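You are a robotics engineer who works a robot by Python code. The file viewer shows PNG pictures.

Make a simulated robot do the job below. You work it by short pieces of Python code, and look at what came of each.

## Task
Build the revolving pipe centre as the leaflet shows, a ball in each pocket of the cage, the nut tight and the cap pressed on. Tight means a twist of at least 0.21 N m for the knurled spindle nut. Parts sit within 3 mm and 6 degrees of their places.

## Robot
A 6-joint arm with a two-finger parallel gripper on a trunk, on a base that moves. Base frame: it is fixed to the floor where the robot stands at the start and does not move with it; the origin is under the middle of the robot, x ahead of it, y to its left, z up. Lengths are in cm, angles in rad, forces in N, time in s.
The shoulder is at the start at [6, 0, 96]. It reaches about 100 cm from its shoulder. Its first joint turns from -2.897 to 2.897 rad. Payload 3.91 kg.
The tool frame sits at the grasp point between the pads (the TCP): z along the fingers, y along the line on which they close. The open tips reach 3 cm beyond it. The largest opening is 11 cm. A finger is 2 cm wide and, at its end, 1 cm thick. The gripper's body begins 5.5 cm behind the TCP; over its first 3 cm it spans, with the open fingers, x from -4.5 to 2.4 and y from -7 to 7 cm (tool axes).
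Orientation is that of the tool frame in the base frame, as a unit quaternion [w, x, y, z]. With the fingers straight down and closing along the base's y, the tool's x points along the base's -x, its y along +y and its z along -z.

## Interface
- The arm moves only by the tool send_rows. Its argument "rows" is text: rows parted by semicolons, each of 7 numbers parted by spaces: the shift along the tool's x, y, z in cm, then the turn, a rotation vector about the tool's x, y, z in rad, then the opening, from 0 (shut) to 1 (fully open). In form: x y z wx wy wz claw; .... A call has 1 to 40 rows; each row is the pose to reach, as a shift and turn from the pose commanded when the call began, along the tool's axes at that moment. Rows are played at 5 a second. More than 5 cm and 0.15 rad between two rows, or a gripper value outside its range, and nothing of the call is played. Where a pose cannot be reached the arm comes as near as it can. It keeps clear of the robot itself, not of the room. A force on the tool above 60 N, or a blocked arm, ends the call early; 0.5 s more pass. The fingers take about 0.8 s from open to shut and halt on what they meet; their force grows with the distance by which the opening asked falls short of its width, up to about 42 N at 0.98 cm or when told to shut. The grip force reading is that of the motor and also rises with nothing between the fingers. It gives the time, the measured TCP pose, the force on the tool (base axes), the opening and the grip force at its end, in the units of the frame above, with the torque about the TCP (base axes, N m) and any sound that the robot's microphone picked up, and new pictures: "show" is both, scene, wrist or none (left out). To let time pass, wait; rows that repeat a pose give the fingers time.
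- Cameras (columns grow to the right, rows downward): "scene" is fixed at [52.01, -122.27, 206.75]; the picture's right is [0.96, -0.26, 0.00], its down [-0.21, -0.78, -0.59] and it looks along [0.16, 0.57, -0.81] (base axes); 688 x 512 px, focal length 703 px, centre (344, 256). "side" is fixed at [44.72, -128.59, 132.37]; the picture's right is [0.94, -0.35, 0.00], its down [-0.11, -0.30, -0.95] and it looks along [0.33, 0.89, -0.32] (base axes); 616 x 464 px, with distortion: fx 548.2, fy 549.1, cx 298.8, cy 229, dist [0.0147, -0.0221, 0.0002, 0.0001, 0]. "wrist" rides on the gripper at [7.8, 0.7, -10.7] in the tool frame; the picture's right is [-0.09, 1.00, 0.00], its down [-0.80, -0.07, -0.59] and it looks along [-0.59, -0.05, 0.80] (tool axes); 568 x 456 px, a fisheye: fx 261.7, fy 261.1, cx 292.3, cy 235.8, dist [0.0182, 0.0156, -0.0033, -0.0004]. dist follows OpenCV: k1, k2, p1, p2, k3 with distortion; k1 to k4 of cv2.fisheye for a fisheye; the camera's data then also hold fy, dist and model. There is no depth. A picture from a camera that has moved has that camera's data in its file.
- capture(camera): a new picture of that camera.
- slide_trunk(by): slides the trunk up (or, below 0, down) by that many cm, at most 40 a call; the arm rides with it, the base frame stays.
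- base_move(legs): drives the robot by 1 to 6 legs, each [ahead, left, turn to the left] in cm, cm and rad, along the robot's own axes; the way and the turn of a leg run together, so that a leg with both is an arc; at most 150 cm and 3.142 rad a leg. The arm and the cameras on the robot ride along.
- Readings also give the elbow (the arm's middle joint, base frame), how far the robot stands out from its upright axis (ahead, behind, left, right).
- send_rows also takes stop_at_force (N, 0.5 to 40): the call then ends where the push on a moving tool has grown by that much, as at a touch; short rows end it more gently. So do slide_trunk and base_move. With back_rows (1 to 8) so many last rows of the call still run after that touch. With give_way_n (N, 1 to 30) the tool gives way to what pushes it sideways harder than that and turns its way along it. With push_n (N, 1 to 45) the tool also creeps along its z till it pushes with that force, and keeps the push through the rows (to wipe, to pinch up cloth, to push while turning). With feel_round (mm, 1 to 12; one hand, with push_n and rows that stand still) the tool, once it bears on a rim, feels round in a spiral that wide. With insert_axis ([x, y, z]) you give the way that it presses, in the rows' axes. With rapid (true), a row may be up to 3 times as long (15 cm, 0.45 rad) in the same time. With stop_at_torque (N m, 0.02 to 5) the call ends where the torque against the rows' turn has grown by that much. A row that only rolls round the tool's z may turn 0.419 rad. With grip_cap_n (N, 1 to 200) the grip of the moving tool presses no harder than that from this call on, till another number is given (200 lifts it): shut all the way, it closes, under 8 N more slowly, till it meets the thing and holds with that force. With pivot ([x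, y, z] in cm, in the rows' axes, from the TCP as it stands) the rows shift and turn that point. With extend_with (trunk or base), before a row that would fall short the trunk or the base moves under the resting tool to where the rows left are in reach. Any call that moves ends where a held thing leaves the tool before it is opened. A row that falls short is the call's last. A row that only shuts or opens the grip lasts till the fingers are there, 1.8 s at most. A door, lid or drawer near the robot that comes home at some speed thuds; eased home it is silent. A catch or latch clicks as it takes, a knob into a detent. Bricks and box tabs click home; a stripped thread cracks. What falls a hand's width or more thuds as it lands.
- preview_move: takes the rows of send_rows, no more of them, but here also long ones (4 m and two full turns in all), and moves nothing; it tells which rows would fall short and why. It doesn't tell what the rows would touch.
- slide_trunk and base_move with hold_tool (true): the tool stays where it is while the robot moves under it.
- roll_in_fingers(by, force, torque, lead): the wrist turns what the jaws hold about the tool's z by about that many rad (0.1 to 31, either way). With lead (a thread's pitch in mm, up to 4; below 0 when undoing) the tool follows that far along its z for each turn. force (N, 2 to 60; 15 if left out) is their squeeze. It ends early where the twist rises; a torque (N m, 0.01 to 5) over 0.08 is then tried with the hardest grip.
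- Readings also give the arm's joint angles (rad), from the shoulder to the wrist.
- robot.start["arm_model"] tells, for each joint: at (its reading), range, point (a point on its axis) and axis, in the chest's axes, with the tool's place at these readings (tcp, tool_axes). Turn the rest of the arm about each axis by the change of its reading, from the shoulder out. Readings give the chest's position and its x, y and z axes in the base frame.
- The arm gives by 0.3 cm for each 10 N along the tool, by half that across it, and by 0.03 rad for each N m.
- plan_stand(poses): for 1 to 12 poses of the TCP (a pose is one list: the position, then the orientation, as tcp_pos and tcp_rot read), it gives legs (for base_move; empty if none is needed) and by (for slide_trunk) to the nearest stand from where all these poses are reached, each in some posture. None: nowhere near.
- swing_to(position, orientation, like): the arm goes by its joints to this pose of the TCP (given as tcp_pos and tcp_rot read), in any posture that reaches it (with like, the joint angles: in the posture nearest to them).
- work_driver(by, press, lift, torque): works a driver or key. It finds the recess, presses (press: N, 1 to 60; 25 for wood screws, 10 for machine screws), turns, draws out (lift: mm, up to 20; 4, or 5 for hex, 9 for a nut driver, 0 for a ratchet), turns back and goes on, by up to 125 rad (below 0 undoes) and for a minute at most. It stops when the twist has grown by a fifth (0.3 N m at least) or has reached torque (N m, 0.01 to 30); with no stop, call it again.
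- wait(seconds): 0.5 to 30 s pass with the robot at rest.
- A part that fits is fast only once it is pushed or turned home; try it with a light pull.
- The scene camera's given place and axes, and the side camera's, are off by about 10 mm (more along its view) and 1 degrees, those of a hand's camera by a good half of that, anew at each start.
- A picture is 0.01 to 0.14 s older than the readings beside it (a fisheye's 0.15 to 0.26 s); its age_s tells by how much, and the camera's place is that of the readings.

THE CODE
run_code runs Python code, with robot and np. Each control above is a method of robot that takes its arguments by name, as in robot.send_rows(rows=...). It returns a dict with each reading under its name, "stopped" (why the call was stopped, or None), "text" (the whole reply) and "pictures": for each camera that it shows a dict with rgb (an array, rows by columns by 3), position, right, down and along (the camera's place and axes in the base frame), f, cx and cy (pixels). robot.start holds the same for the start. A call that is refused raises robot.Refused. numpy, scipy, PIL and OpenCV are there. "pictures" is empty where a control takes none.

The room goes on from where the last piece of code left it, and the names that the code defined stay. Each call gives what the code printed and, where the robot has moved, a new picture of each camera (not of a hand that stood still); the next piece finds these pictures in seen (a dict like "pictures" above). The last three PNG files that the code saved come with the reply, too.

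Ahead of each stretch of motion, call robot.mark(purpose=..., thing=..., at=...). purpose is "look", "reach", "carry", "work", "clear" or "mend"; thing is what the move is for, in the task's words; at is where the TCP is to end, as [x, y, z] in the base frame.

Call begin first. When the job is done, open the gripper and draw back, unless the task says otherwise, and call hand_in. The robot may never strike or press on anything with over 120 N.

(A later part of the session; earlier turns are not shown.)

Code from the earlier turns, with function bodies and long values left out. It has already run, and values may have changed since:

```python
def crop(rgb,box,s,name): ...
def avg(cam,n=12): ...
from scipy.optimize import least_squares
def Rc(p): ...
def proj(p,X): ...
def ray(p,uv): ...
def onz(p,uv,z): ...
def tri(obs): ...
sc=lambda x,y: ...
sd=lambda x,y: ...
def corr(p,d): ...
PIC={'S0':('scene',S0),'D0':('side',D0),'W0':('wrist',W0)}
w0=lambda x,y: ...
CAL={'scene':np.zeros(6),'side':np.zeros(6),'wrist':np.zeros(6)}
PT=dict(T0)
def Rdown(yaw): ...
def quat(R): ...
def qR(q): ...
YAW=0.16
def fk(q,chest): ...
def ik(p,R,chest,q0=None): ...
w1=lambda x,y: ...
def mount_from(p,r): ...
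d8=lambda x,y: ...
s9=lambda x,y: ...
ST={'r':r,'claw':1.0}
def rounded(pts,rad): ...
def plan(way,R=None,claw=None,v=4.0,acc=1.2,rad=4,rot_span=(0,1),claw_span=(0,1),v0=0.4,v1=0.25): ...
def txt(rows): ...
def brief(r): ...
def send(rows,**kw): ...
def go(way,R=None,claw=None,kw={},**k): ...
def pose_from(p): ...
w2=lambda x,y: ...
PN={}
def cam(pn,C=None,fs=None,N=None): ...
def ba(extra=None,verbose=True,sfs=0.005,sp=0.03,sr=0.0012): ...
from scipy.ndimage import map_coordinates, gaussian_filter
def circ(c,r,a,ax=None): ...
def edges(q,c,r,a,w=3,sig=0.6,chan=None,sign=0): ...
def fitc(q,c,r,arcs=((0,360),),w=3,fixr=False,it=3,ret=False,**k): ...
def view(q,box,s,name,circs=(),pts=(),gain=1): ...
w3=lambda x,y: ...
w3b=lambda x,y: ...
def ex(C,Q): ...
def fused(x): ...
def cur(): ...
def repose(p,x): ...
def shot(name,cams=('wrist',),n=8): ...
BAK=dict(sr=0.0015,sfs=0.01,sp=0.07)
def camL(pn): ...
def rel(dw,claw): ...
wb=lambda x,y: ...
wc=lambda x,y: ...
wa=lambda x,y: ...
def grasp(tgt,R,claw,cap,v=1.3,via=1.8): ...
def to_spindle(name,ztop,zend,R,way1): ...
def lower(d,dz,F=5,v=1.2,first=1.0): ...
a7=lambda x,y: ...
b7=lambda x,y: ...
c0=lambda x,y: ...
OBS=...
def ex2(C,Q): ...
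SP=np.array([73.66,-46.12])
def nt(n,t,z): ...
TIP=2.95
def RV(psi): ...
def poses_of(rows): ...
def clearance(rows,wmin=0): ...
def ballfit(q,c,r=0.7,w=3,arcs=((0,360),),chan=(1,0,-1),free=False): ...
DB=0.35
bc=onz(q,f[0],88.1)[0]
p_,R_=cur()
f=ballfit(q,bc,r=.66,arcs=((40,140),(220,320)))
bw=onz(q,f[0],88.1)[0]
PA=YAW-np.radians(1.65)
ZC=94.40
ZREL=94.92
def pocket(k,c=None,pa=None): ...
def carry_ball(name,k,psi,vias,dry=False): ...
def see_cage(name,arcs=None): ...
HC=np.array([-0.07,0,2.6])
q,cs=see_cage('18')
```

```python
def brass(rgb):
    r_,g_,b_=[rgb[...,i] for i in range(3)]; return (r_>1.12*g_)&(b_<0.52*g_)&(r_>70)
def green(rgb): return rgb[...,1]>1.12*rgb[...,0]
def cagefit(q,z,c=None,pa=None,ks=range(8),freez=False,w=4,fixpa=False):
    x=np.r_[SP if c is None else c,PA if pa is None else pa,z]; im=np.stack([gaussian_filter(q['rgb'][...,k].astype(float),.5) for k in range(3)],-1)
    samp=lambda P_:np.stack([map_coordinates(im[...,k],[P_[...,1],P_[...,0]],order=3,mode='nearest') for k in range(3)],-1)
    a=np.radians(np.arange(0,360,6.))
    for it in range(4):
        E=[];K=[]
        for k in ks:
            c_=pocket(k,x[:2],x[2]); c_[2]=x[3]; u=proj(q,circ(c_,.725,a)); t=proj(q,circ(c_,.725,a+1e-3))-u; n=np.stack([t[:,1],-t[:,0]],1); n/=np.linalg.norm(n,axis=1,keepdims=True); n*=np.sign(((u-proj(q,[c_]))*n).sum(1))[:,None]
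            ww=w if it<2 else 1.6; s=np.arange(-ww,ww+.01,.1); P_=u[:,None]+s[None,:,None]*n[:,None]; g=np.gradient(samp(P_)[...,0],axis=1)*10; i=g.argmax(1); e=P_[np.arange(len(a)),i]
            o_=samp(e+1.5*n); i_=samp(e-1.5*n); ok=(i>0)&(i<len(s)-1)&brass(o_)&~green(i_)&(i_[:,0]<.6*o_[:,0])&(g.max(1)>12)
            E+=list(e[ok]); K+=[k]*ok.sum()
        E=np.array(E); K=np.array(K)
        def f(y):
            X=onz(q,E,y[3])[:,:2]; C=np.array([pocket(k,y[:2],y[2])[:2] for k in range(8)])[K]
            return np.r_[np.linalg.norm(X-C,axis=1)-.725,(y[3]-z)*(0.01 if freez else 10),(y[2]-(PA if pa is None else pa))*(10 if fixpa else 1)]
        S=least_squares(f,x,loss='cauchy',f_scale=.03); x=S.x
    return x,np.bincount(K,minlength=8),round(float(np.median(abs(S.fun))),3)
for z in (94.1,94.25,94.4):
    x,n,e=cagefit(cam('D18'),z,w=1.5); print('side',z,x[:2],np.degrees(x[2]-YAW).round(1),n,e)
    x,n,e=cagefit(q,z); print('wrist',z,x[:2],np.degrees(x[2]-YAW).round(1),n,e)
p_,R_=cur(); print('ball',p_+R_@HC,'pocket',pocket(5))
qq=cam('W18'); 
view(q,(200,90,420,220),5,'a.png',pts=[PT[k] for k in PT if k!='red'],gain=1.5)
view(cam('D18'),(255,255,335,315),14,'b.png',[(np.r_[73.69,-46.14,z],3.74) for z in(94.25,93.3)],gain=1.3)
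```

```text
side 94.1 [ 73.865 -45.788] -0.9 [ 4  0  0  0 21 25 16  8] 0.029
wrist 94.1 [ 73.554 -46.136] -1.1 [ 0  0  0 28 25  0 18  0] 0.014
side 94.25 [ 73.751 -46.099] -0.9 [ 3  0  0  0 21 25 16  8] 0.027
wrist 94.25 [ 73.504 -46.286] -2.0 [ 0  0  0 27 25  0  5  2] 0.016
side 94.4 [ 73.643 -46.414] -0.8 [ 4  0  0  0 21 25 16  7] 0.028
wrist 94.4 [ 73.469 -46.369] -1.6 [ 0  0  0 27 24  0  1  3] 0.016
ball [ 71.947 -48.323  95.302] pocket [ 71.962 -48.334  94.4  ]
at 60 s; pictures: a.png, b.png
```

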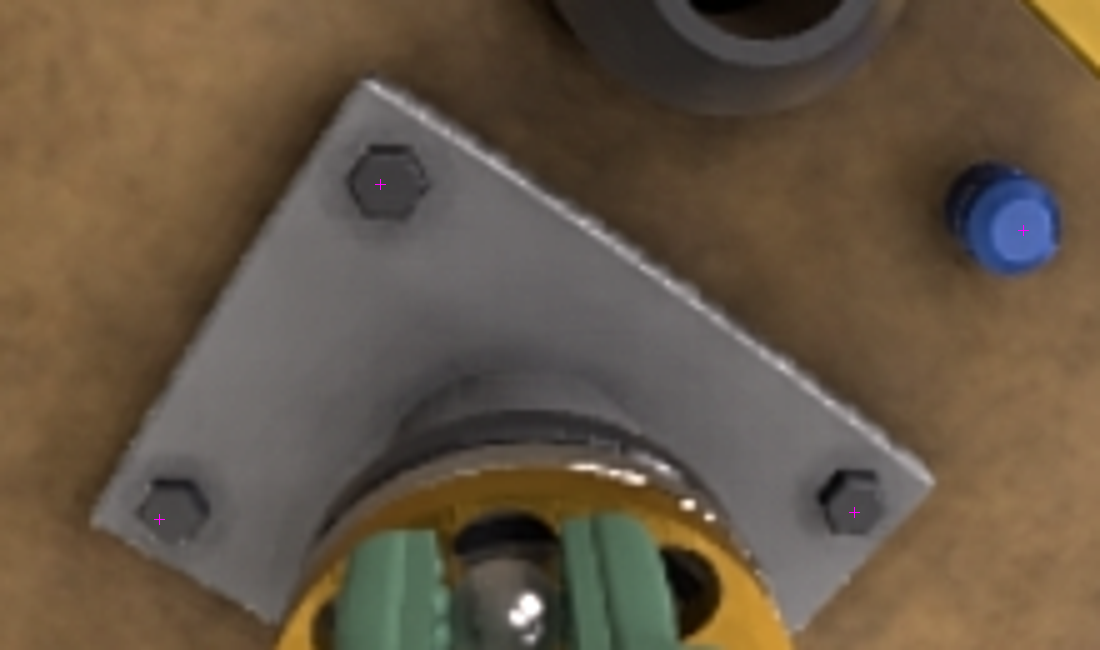

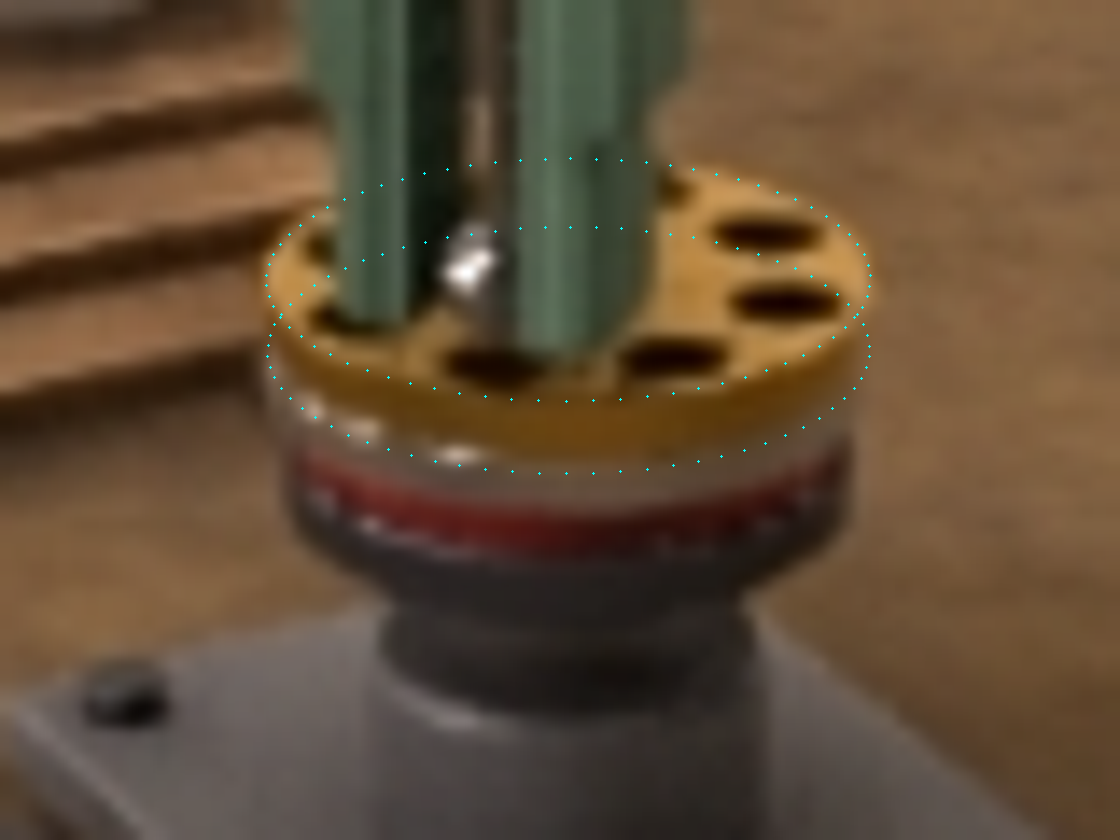

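```python
ZC=94.27
a18=lambda x,y:np.array([200+x/5-.5,90+y/5-.5])
OBS+=[('W18','bolt1',a18(388,184),.4),('W18','bolt0',a18(853,506),.4),('W18','bolt2',a18(174,514),.4),('W18','cap',a18(1024,228),.4)]
qq=cam('W18')
for k in('b1','b2','b3','b5'):
    f=ballfit(qq,PT[k],r=.66,w=4); print(k,f,f[0]-proj(qq,[PT[k]])[0]); OBS.append(('W18',k,f[0],.4))
for k,r0 in(('green',.52),('cone',1.35),('bushA',1.0)):
    o=fitc(qq,PT[k],r0,w=4); u=proj(qq,[o[0]])[0]; print(k,o,u-proj(qq,[PT[k]])[0])
    if k!='bushA': OBS.append(('W18',k,u,.4))
ba(ex2,**BAK)
q=camL('W18'); p_,R_=cur()
x,n,e=cagefit(q,ZC,fixpa=True); print(x,n,e,'ball-pocket',(p_+R_@HC-pocket(5,x[:2],x[2])))
view(cam('D18'),(255,255,335,315),14,'b.png',pts=[p_+R_@[1,y,TIP] for y in(-1.7,-.68,.68,1.7)]+[p_+R_@HC],gain=1.3)
view(q,(215,150,385,300),6.5,'a.png',[(pocket(k,x[:2],x[2]),.725) for k in range(8)]+[(np.r_[x[:2],ZC],3.74)],pts=[p_+R_@HC],gain=1.4)
```

```text
b1 (array([149.393,  77.498]), 0.66, 0.022, 45) [3.547 0.748]
b2 (array([130.135,   8.688]), 0.66, 0.027, 41) [4.342 1.881]
b3 (array([109.502,  57.814]), 0.66, 0.023, 45) [3.871 0.712]
b5 (array([74.499, 42.011]), 0.66, 0.025, 44) [4.07  0.867]
green (array([ 82.086, -71.608,  86.728]), 0.167, 0.011) [0.846 3.319]
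cone (array([ 64.151, -50.907,  89.957]), 1.331, 0.006) [-0.279 -0.236]
bushA (array([ 94.827, -59.045,  87.85 ]), 0.987, 0.017) [ 2.752 -1.352]
cost 125.0586200964868 n 531 fs [-0.004 -0.002  0.002] fg [-0.021  0.105 -0.073]
scene [ 0.662 -0.323 -0.168] [ 0.428 -0.252  0.559]
side [-0.227  0.115  0.004] [-0.197 -0.432 -0.163]
wrist [-0.447 -0.262  0.022] [-0.232 -0.21   0.323]
S0 rms 0.3  [('blkD', array([-0.2, -1.3]))]
D0 rms 0.23  []
W0 rms 0.35 [ 0.15 -0.14  0.08 -0.32 -0.31  0.87] []
W1 rms 0.49 [-0.18  0.41 -0.01  4.16  2.12  0.03] [('blkA', array([-0.6,  1.8])), ('blkC', array([ 0.1, -1.3]))]
WT rms 0.42  [('tL4', array([-0.1, -1. ])), ('tR4', array([0.2, 1.1]))]
D1 rms 0.86  []
W2 rms 0.3 [ 0.07  0.01  0.07 -0.33 -0.69 -0.18] [('flange', array([-0.3,  1. ]))]
W3 rms 0.24 [-0.01  0.03  0.   -0.26  0.07  0.83] []
S3 rms 0.08  []
D3 rms 0.19  []
W6 rms 0.27 [ 0.04 -0.13 -0.07 -0.85 -1.07  0.69] []
W7 rms 0.2 [-0.02 -0.   -0.09 -0.2  -0.42 -0.48] []
W16 rms 0.13 [-0.01 -0.01  0.04 -0.27  0.05  0.48] []
W15 rms 0.41 [ 0.    0.01 -0.05  0.91 -0.15  0.55] [('b6', array([ 1.2, -0.1]))]
W11 rms 0.38 [-0.03  0.02 -0.04 -0.4  -1.    1.13] [('b2', array([ 1. , -0.4]))]
W18 rms 0.74 [ 0.03 -0.1   0.33 -0.73  0.86 -1.96] [('green', array([ 1.9, -2.5]))]
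[ 73.505 -46.276   0.13   94.27 ] [ 0  0  0 27 25  0  4  2] 0.014 ball-pocket [0.142 0.166 1.032]
at 60 s; pictures: b.png, a.png
```

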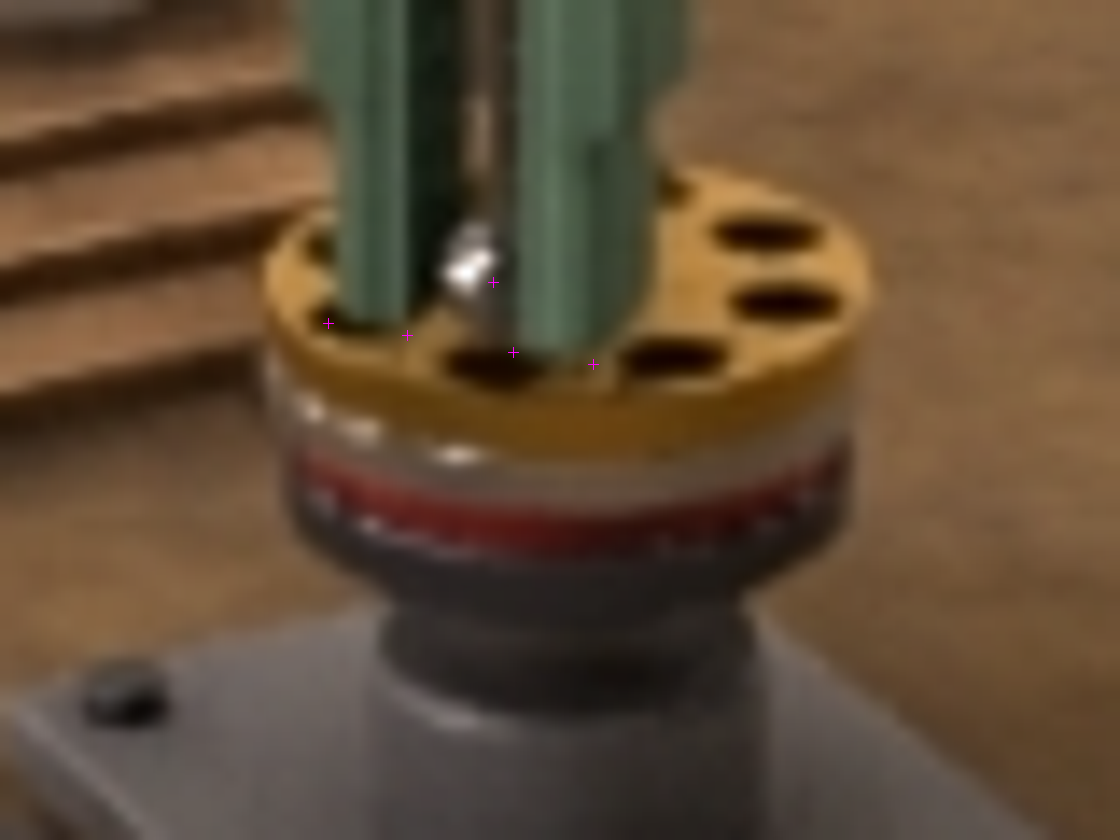

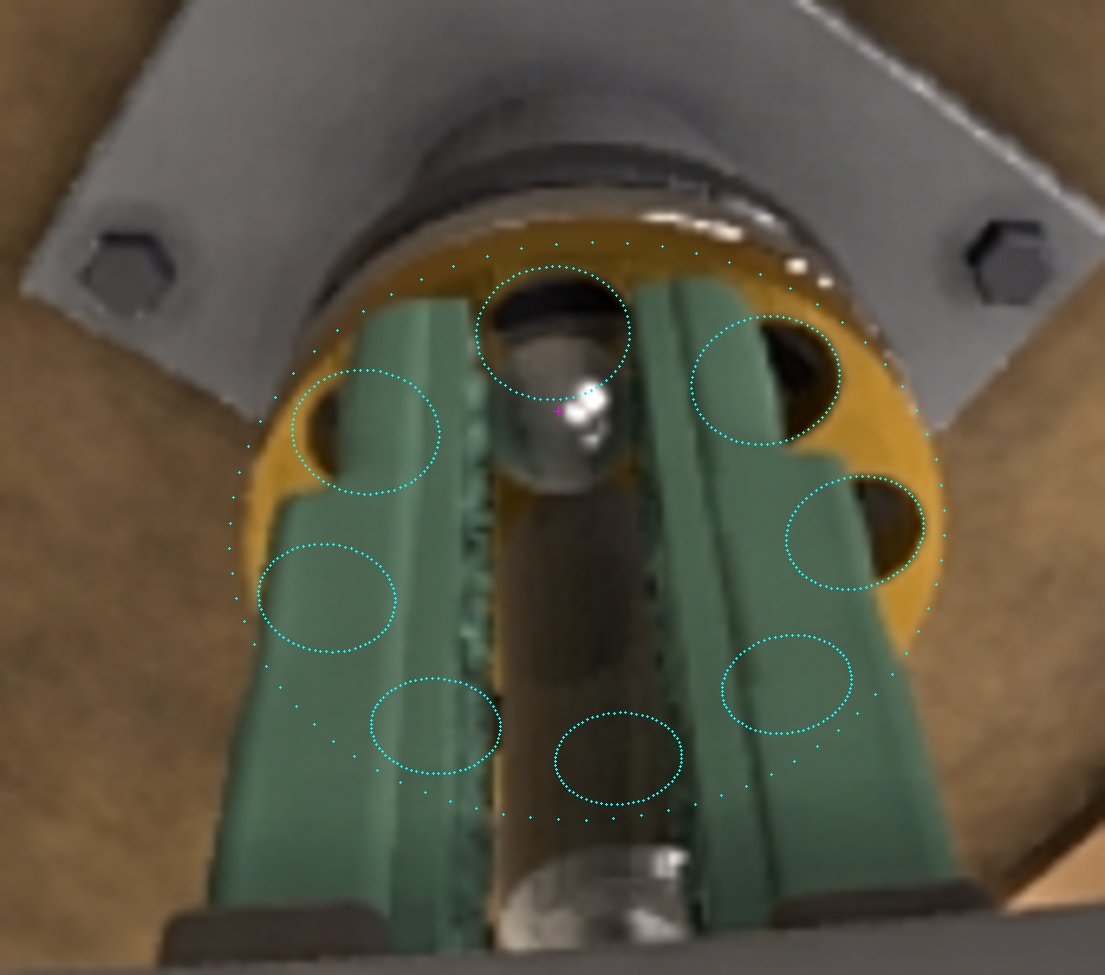

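```python
Wn=avg('wrist'); print(W18['age_s'] if 'W18' in globals() else PIC['W18'][1]['age_s'],Wn['age_s'],Wn['sd'],PIC['W18'][1]['sd'],[ (k,round(PIC[k][1]['sd'],2)) for k in PIC if k[0]=='W'])
Wn['w']=1.29; repose(Wn,ST['r']); PIC['W18n']=('wrist',Wn)
qq=cam('W18n'); q0=camL('W18n')
for k in('b1','b2','b3','b5'):
    f=ballfit(qq,PT[k],r=.66,w=4); print(k,f,f[0]-proj(qq,[PT[k]])[0])
x,n,e=cagefit(q0,ZC,fixpa=True); print(x,n,e,'ball-pocket',(p_+R_@HC-pocket(5,x[:2],x[2])))
view(q0,(215,150,385,300),6.5,'a.png',[(pocket(k,x[:2],x[2]),.725) for k in range(8)]+[(np.r_[x[:2],ZC],3.74)],pts=[p_+R_@HC],gain=1.4)
```

```text
0.252 0.252 2.3510254588334973 3.4859956647023504 [('W0', np.float64(4.22)), ('W1', np.float64(4.58)), ('WT', np.float64(4.22)), ('W2', np.float64(2.72)), ('W3', np.float64(3.43)), ('W4', np.float64(4.03)), ('W5', np.float64(3.72)), ('W6', np.float64(3.86)), ('W7', np.float64(2.31)), ('W8', np.float64(5.39)), ('W9', np.float64(5.02)), ('W10', np.float64(3.44)), ('W11', np.float64(2.54)), ('W12', np.float64(3.63)), ('W13', np.float64(3.57)), ('W14', np.float64(3.92)), ('W15', np.float64(2.69)), ('W16', np.float64(2.52)), ('W17', np.float64(3.53)), ('W18', np.float64(3.49))]
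b1 (array([149.489,  77.503]), 0.66, 0.016, 45) [3.26  0.539]
b2 (array([130.093,   8.628]), 0.66, 0.024, 42) [3.773 1.478]
b3 (array([109.547,  57.817]), 0.66, 0.024, 45) [3.491 0.534]
b5 (array([74.467, 41.992]), 0.66, 0.028, 45) [3.602 0.659]
[ 73.505 -46.277   0.13   94.27 ] [ 0  0  0 27 25  0  4  2] 0.014 ball-pocket [0.142 0.167 1.032]
at 60 s; pictures: a.png
```

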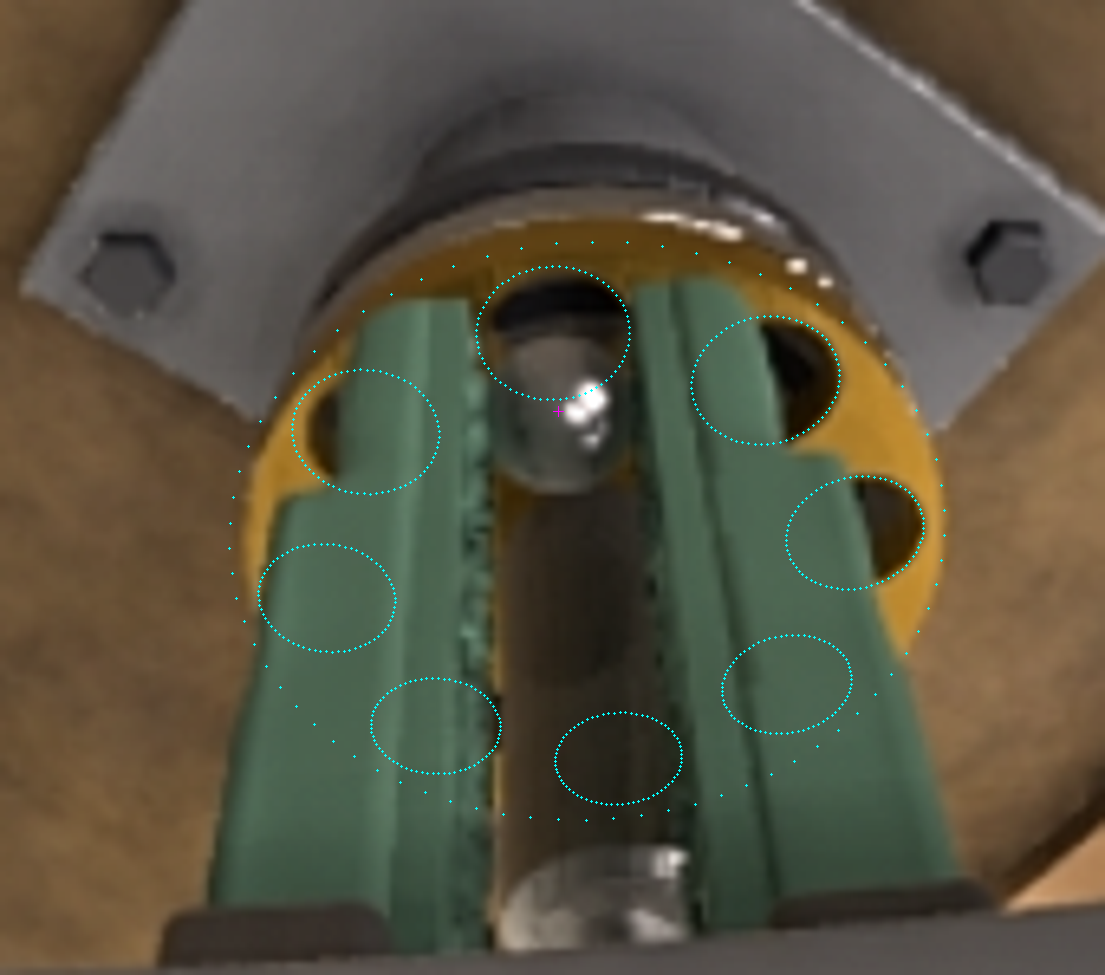

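```python
r=robot.wait(seconds=0.5); ST['r']=r; brief(r)
Wn=shot('18n'); q0=camL('W18n'); p_,R_=cur()
for k in('b1','b2','b3','b5'):
    f=ballfit(q0,PT[k],r=.66,w=4); print(k,f,f[0]-proj(q0,[PT[k]])[0])
x,n,e=cagefit(q0,ZC,fixpa=True); print(x,n,e,'ball-pocket',(p_+R_@HC-pocket(5,x[:2],x[2])))
view(q0,(215,150,385,300),6.5,'a.png',[(pocket(k,x[:2],x[2]),.725) for k in range(8)]+[(np.r_[x[:2],ZC],3.74)],pts=[p_+R_@HC],gain=1.4)
```

```text
t 60.8 pos [71.96, -48.4, 97.87] rot [ 0.004 -0.002  0.858] F [-0.2, -0.3, -1.1] T [0.01, -0.02, 0.03] w 1.29 gf 8.0 stop None
    ['mean force: [-0.21, -0.07, -0.19]']
b1 (array([145.55 ,  77.406]), 0.66, 0.018, 45) [-0.833  1.148]
b2 (array([125.691,   7.387]), 0.66, 0.024, 42) [-0.583  1.067]
b3 (array([105.062,  57.672]), 0.66, 0.026, 45) [-0.95   1.046]
b5 (array([70.086, 41.851]), 0.66, 0.024, 39) [-0.557  1.109]
[ 73.744 -46.118   0.13   94.271] [ 0  0  0 26 22  0 16  1] 0.011 ball-pocket [-0.005 -0.021  1.03 ]
at 61 s; pictures: scene, wrist, side, a.png
```

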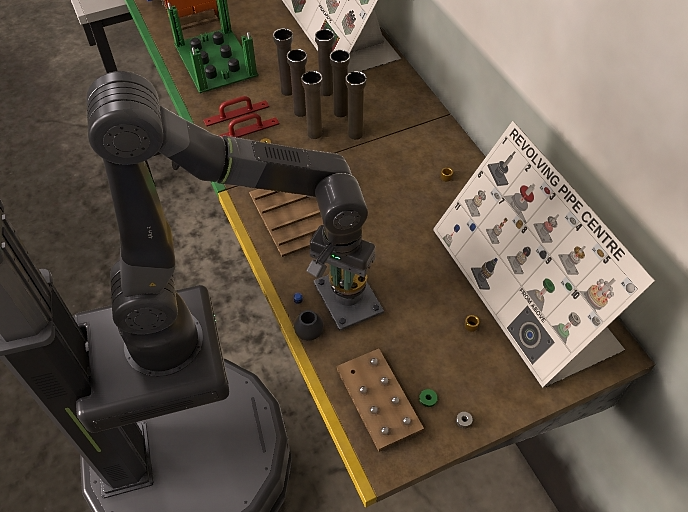

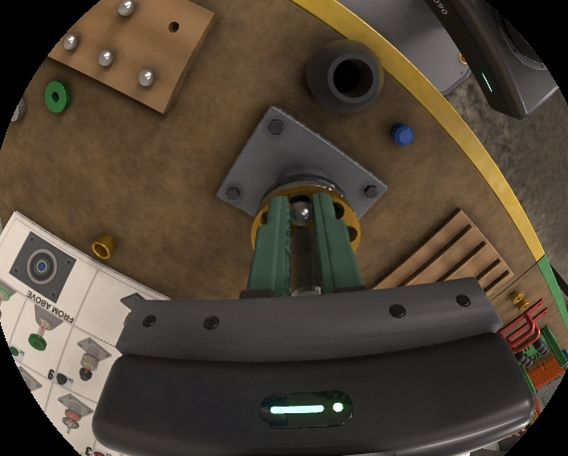

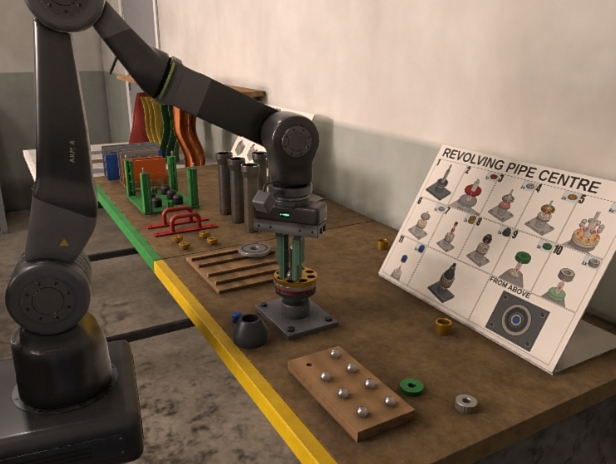

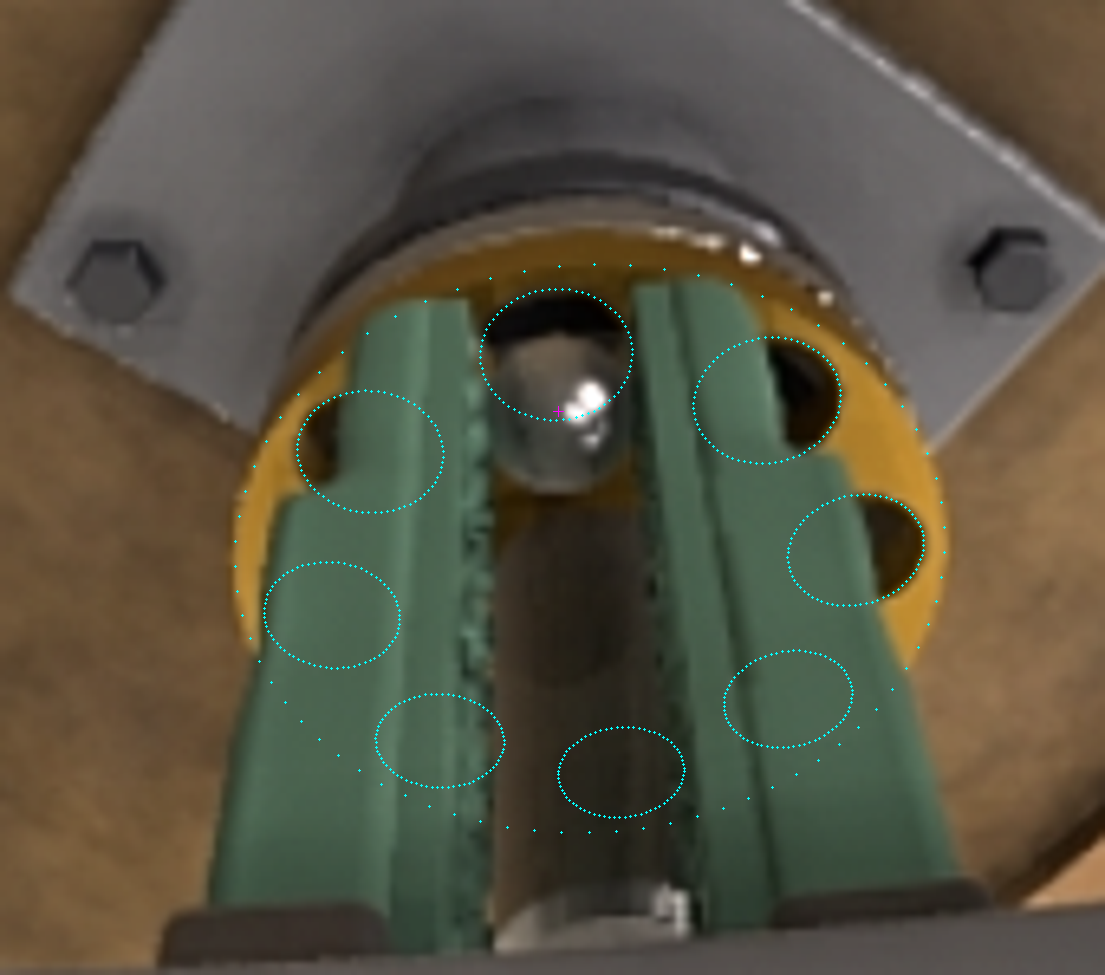

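```python
_plan=plan
def plan(*a,tail=True,**k):
    rows=_plan(*a,**k)
    if tail and len(rows)>1:
        l=np.array(rows[-1]); b=np.array(rows[-2]); d=np.linalg.norm((l-b)[:3])
        if d>0.08: rows[-1]=list(l-(l-b)*min(0.15,0.05/d)); rows.append(list(l))
    return rows
send([[0,0,0,0,0,0,0.24]])
robot.mark(purpose='clear',thing='ball 1',at=list(cur()[0]+[0,0,2]))
W19,D19=shot('19',('wrist','side')); q=camL('W19')
view(q,(215,150,385,300),6.5,'a.png',pts=[np.r_[pocket(5)[:2],94.07]],gain=1.4)
view(cam('D19'),(255,255,335,315),14,'b.png',gain=1.3)
# refit, with the stale views freed in position
OBS[:]=[o for o in OBS if o[0]!='W18']; PN.pop('W18',None)
qq=camL('W18n')
for k in('b1','b2','b3','b5'): OBS.append(('W18n',k,ballfit(qq,PT[k],r=.66,w=4)[0],.4))
OBS.append(('W18n','cone',proj(qq,[fitc(qq,PT['cone'],1.33,w=4)[0]])[0],.4))
view(qq,(200,90,420,220),5,'c.png',pts=[PT[k] for k in PT if k!='red'],gain=1.5)
```

```text
t 61.6 pos [72.01, -48.41, 97.85] rot [ 0.004 -0.002  0.858] F [-0.5, -0.2, 0.4] T [0.0, 0.01, 0.0] w 2.66 gf 0.1 stop None
    ['mean force: [-0.23, 0.02, -0.39]', "joints allow a turn about the tool's z of: [3.84, -2.094]"]
at 62 s; pictures: scene, wrist, side, a.png, b.png, c.png
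```

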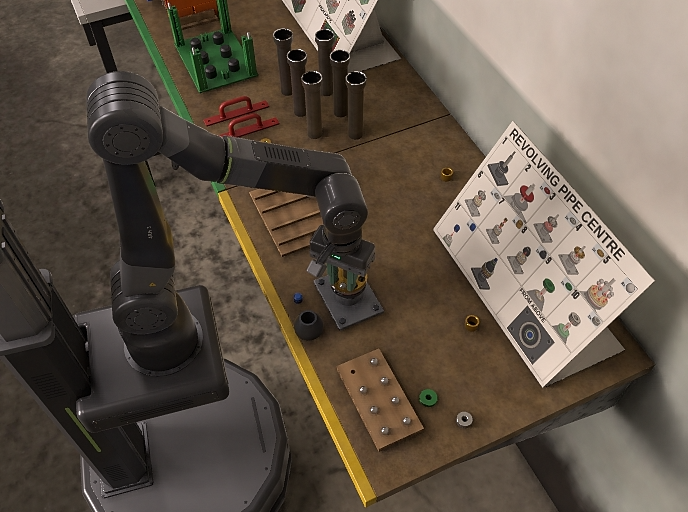

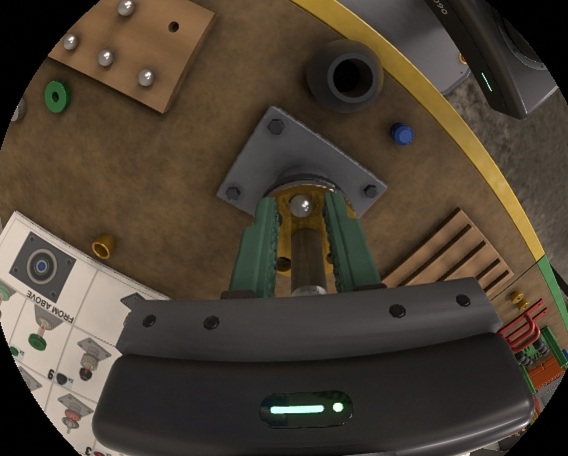

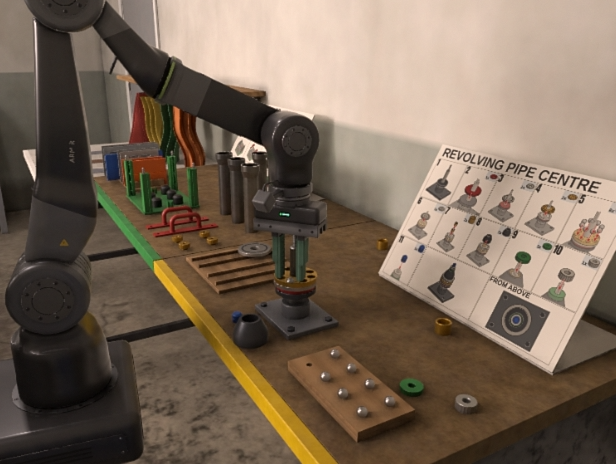

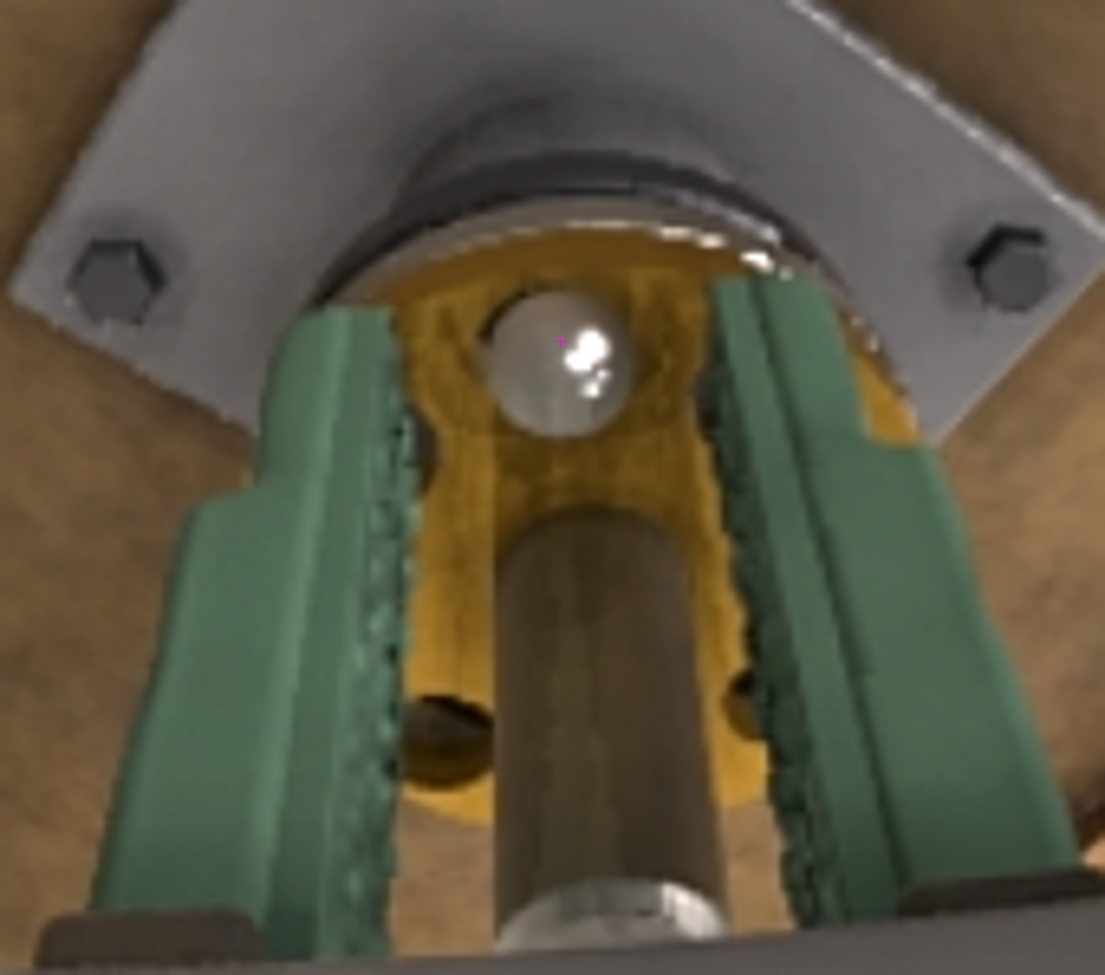

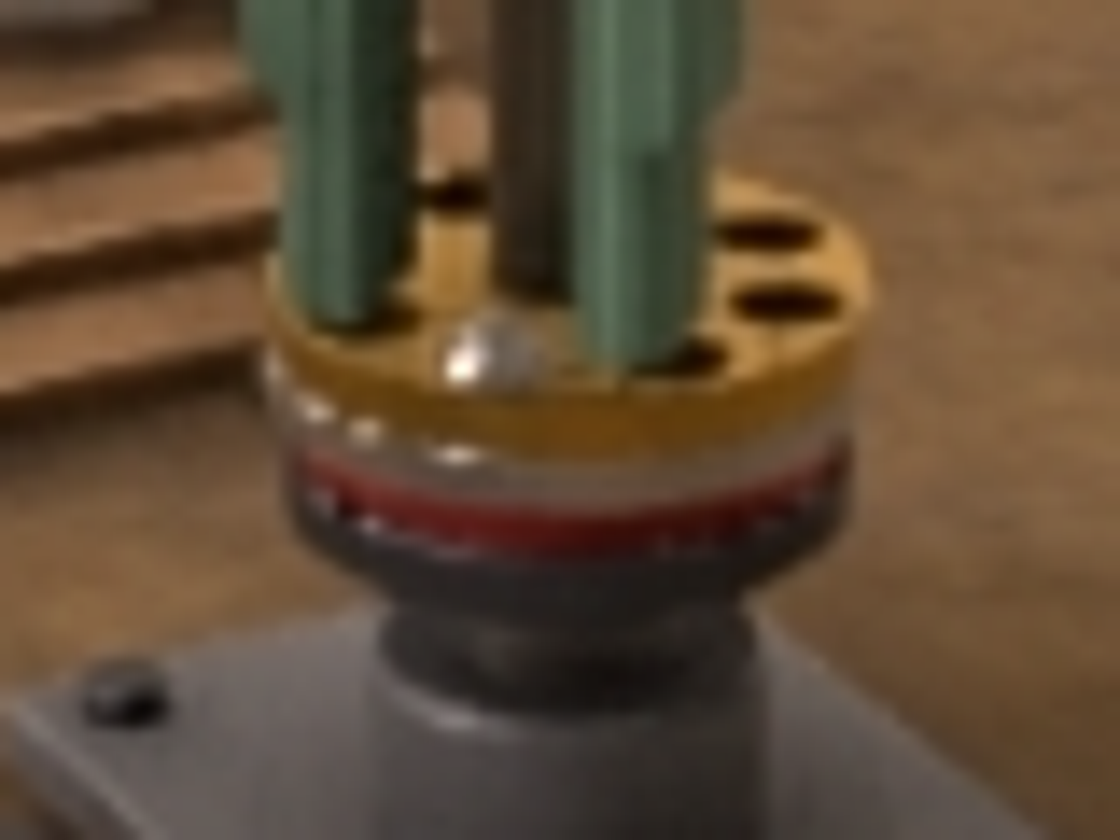

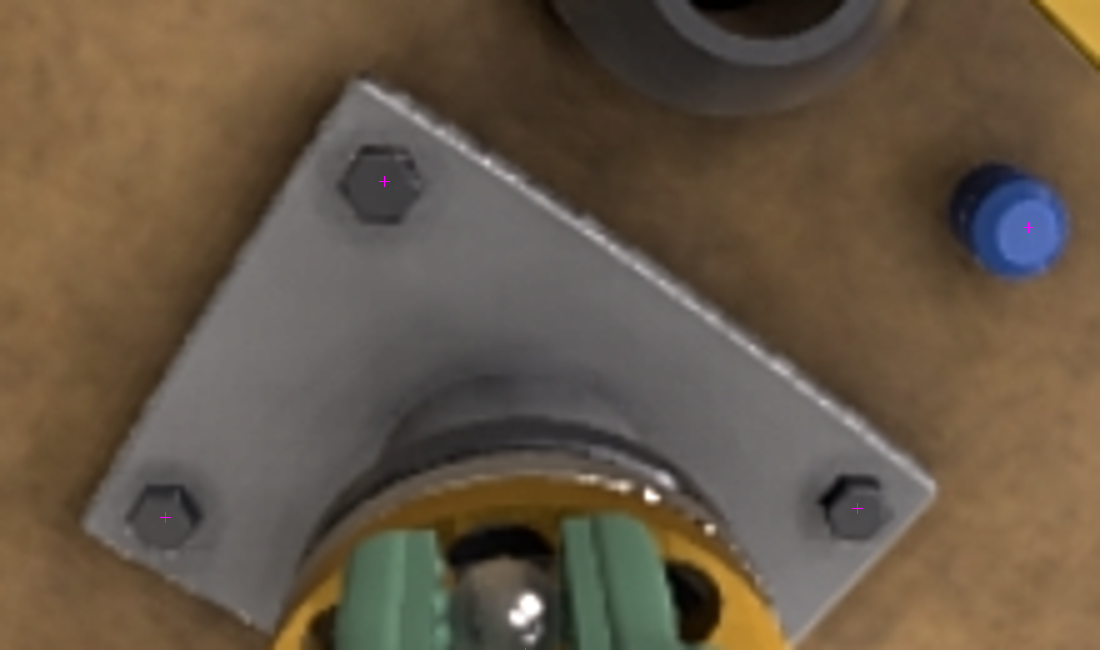

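```python
OBS+=[('W18n','bolt1',a18(380,185),.4),('W18n','bolt0',a18(856,511),.4),('W18n','bolt2',a18(163,518),.4),('W18n','cap',a18(1029,231),.4)]
W19,D19,S19=shot('19',('wrist','side','scene')); q=camL('W19')
def sph(q,c,r):
    d=np.array(c)-q['position']; d/=np.linalg.norm(d); e1=q['right']-d*(q['right']@d); e1/=np.linalg.norm(e1); e2=np.cross(d,e1); a=np.radians(np.arange(0,360,30.))
    return list(c+r*(np.cos(a)[:,None]*e1+np.sin(a)[:,None]*e2))
c=np.array([73.744,-46.118]); 
view(q,(275,178,330,228),18,'a.png',[(pocket(5,c),.725)],pts=sph(q,np.r_[pocket(5,c)[:2],94.1],.7),gain=1.5)
qs=cam('D19'); c2=np.array([73.74,-46.13])
view(qs,(275,265,315,300),26,'b.png',[(pocket(k,c2),.725) for k in(5,6,7)],pts=sph(qs,np.r_[pocket(5,c2)[:2],94.1],.7),gain=1.3)
qs=cam('S19')
view(qs,(325,260,370,300),22,'c.png',[(pocket(k,c2),.725) for k in(5,6,7)],pts=sph(qs,np.r_[pocket(5,c2)[:2],94.1],.7),gain=1.3)
```

```text
at 62 s; pictures: a.png, b.png, c.png
```

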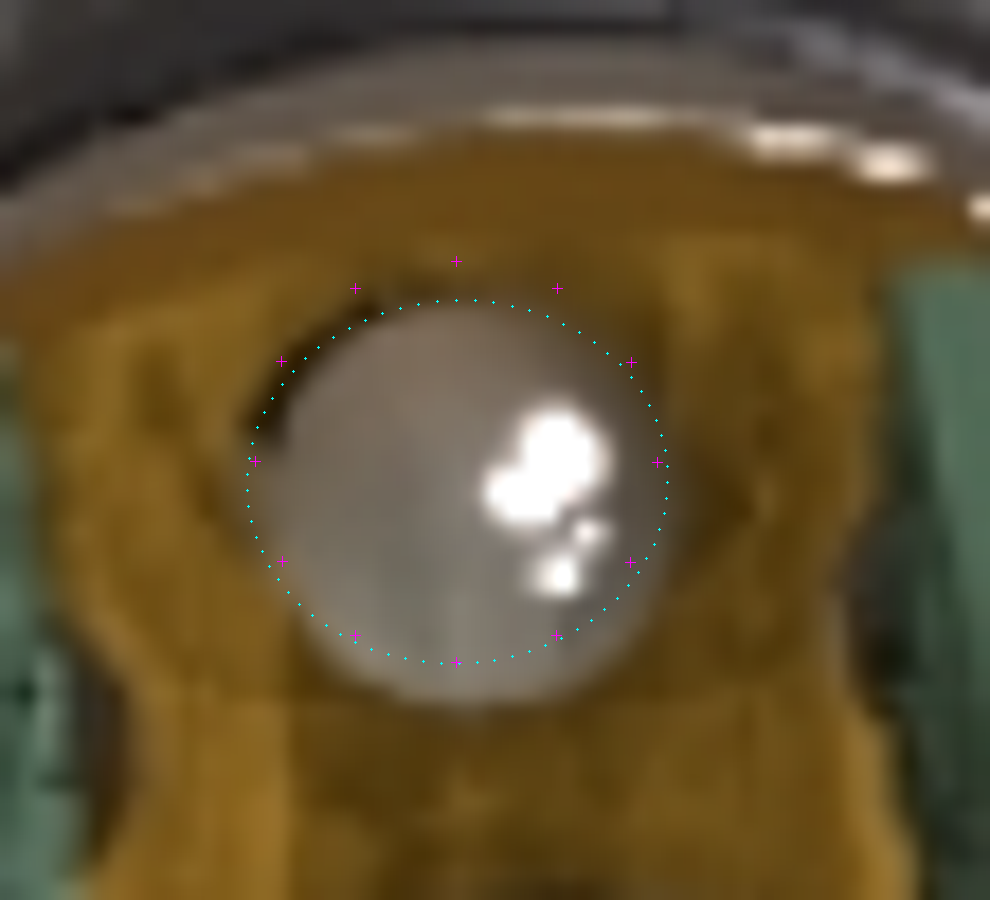

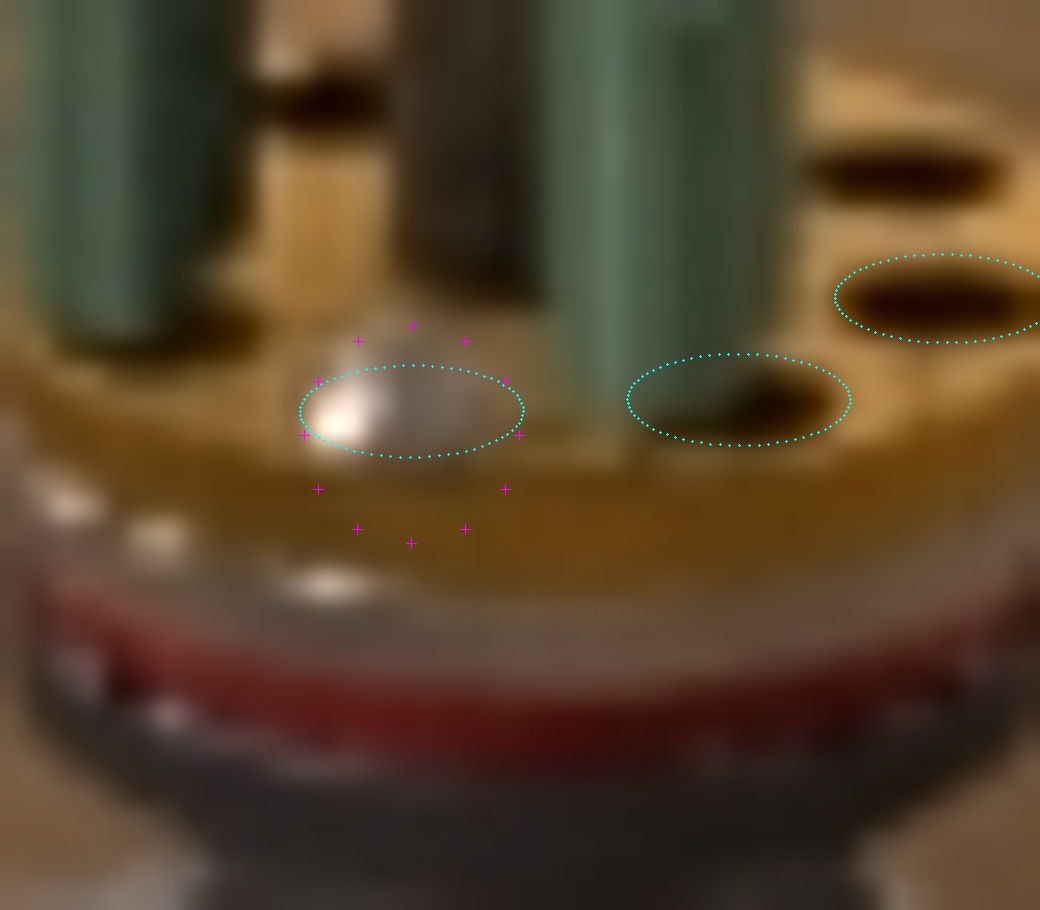

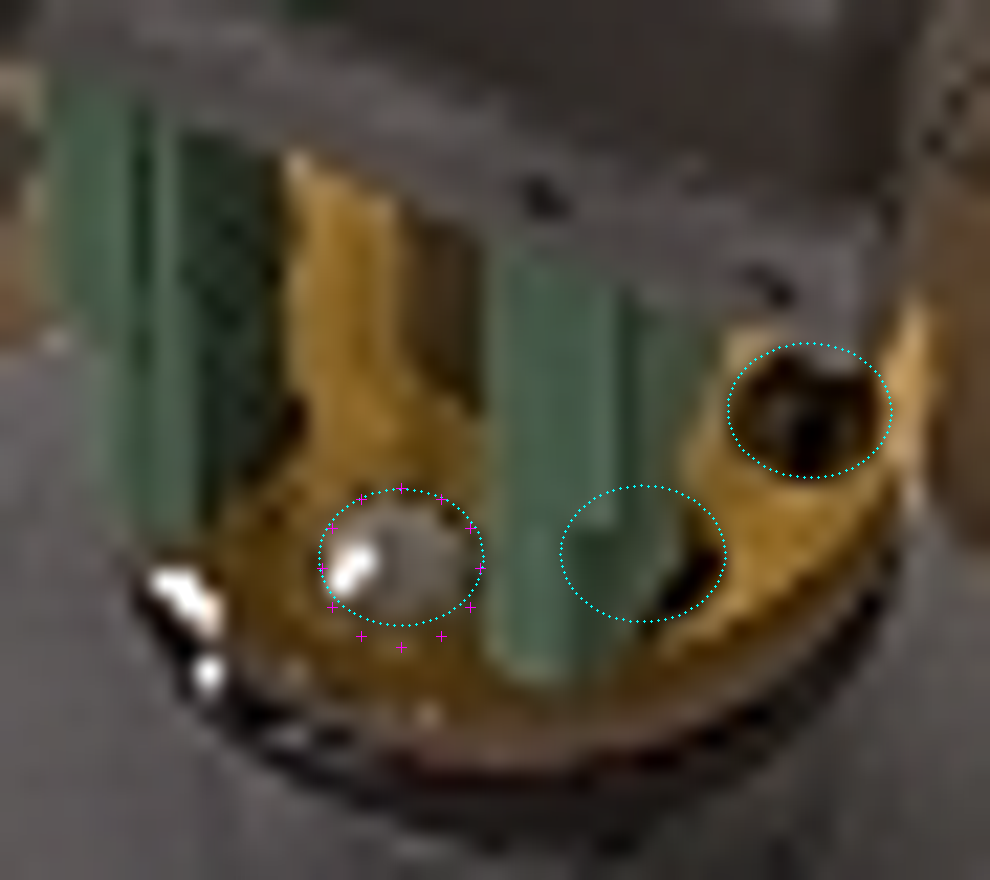

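```python
ba(ex2,verbose=False,**BAK); print([PT['b%d'%i].round(2) for i in range(8)],PT['tip'],CAL['wrist'])
ZB=88.10; ZREL=95.05; SP=np.array([73.71,-46.13]); SP3=np.r_[SP,0]; PA=YAW-np.radians(1.4)
def fetch_ball(name,b,psi,vias):
    global HC
    R=RV(psi); end=np.r_[PT[b][:2],ZB+TIP-DB]; p_,_=cur()
    way=[p_+[0,0,1.6]]+[nt(n,t,z+TIP) for n,t,z in vias]+[end+[0,0,5.5],end]
    rows=plan(way,R,claw=0.24,rad=[1.5]+[3]*len(vias)+[4],v=3.6,acc=0.8,v1=0.12,rot_span=(.25,.85))
    cl=clearance(rows); print('rows',len(rows),'clear',cl)
    if cl[0]<0.45: return False
    robot.mark(purpose='reach',thing=name,at=list(end))
    send(rows+[rows[-1][:6]+[0]],grip_cap_n=12)
    shot('g'); q=camL('Wg'); p_,R_=cur()
    f=ballfit(q,np.r_[p_[:2],ZB],r=.69,arcs=((30,150),(215,325)),w=4); bw=onz(q,f[0],ZB)[0]; HC=R_.T@(bw-p_); print('in hand',HC,f,'pose err',p_-end)
    view(q,(270,185,335,240),10,'c.png',pts=sph(q,bw,.7),gain=1.4)
    ok=1.2<ST['r']['grip_width']<1.45 and abs(HC[0])<.4; HC[1]=0
    return ok
def see_cage(k,ks):
    shot('c'); q=camL('Wc'); p_,R_=cur()
    x,n,e=cagefit(q,ZC,fixpa=True,ks=ks); d=(p_+R_@HC-pocket(k,x[:2],x[2])); print('cage',x[:2],n,e,'ball-pocket',d,'by pose',p_+R_@HC-pocket(k),'tips',p_[2]-TIP)
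    view(q,(215,130,385,290),6,'a.png',[(pocket(j,x[:2],x[2]),.725) for j in range(8)]+[(np.r_[x[:2],ZC],3.74)],pts=sph(q,p_+R_@HC,.7),gain=1.4)
    shot('c',('side',)); view(cam('Dc'),(255,245,335,310),11,'b.png',gain=1.3)
    return d
if fetch_ball('ball 2','b1',40,[(-3.2,-5,96.8)]):
    carry_ball('ball 2',1,40,[(4.6,-5,97.2),(5.0,0.5,96.8)])
    d=see_cage(1,[0,2,3,4,6,7])
```

```text
[array([ 69.75, -63.43,  88.11]), array([ 74.09, -62.75,  88.13]), array([ 70.47, -67.76,  88.14]), array([ 74.78, -67.04,  88.14]), array([ 71.19, -72.08,  88.11]), array([ 75.51, -71.38,  88.12]), array([ 71.89, -76.42,  88.12]), array([ 76.23, -75.86,  88.14])] [ 73.708 -46.142 102.574] [-0.438 -0.267  0.035 -0.005 -0.004  0.005]
rows 11 clear (1.0, 'body', 0)
t 65.4 pos [74.03, -62.87, 90.74] rot [-0.004 -0.002  0.86 ] F [-1.1, -1.4, 1.4] T [0.01, 0.03, 0.02] w 1.26 gf 10.4 stop None
    ["joints allow a turn about the tool's z of: [4.189, -1.745]"]
in hand [-0.194  0.027  2.639] (array([300.995, 214.107]), 0.69, 0.033, 27) pose err [-0.031 -0.038  0.039]
rows 13 clear (0.6, 'F-', 12)
t 68.4 pos [75.23, -43.97, 97.94] rot [-0.002  0.002  0.854] F [-0.4, 0.0, -0.4] T [0.0, 0.02, 0.03] w 1.26 gf 11.0 stop None
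    ["joints allow a turn about the tool's z of: [3.665, -2.094]"]
cage [ 73.629 -46.148] [34  0 33 48 44  0 60 60] 0.006 ball-pocket [0.161 0.098 1.052] by pose [0.077 0.082 1.052] tips 95.01149224961807
at 68 s; pictures: scene, wrist, side, c.png, a.png, b.png
```

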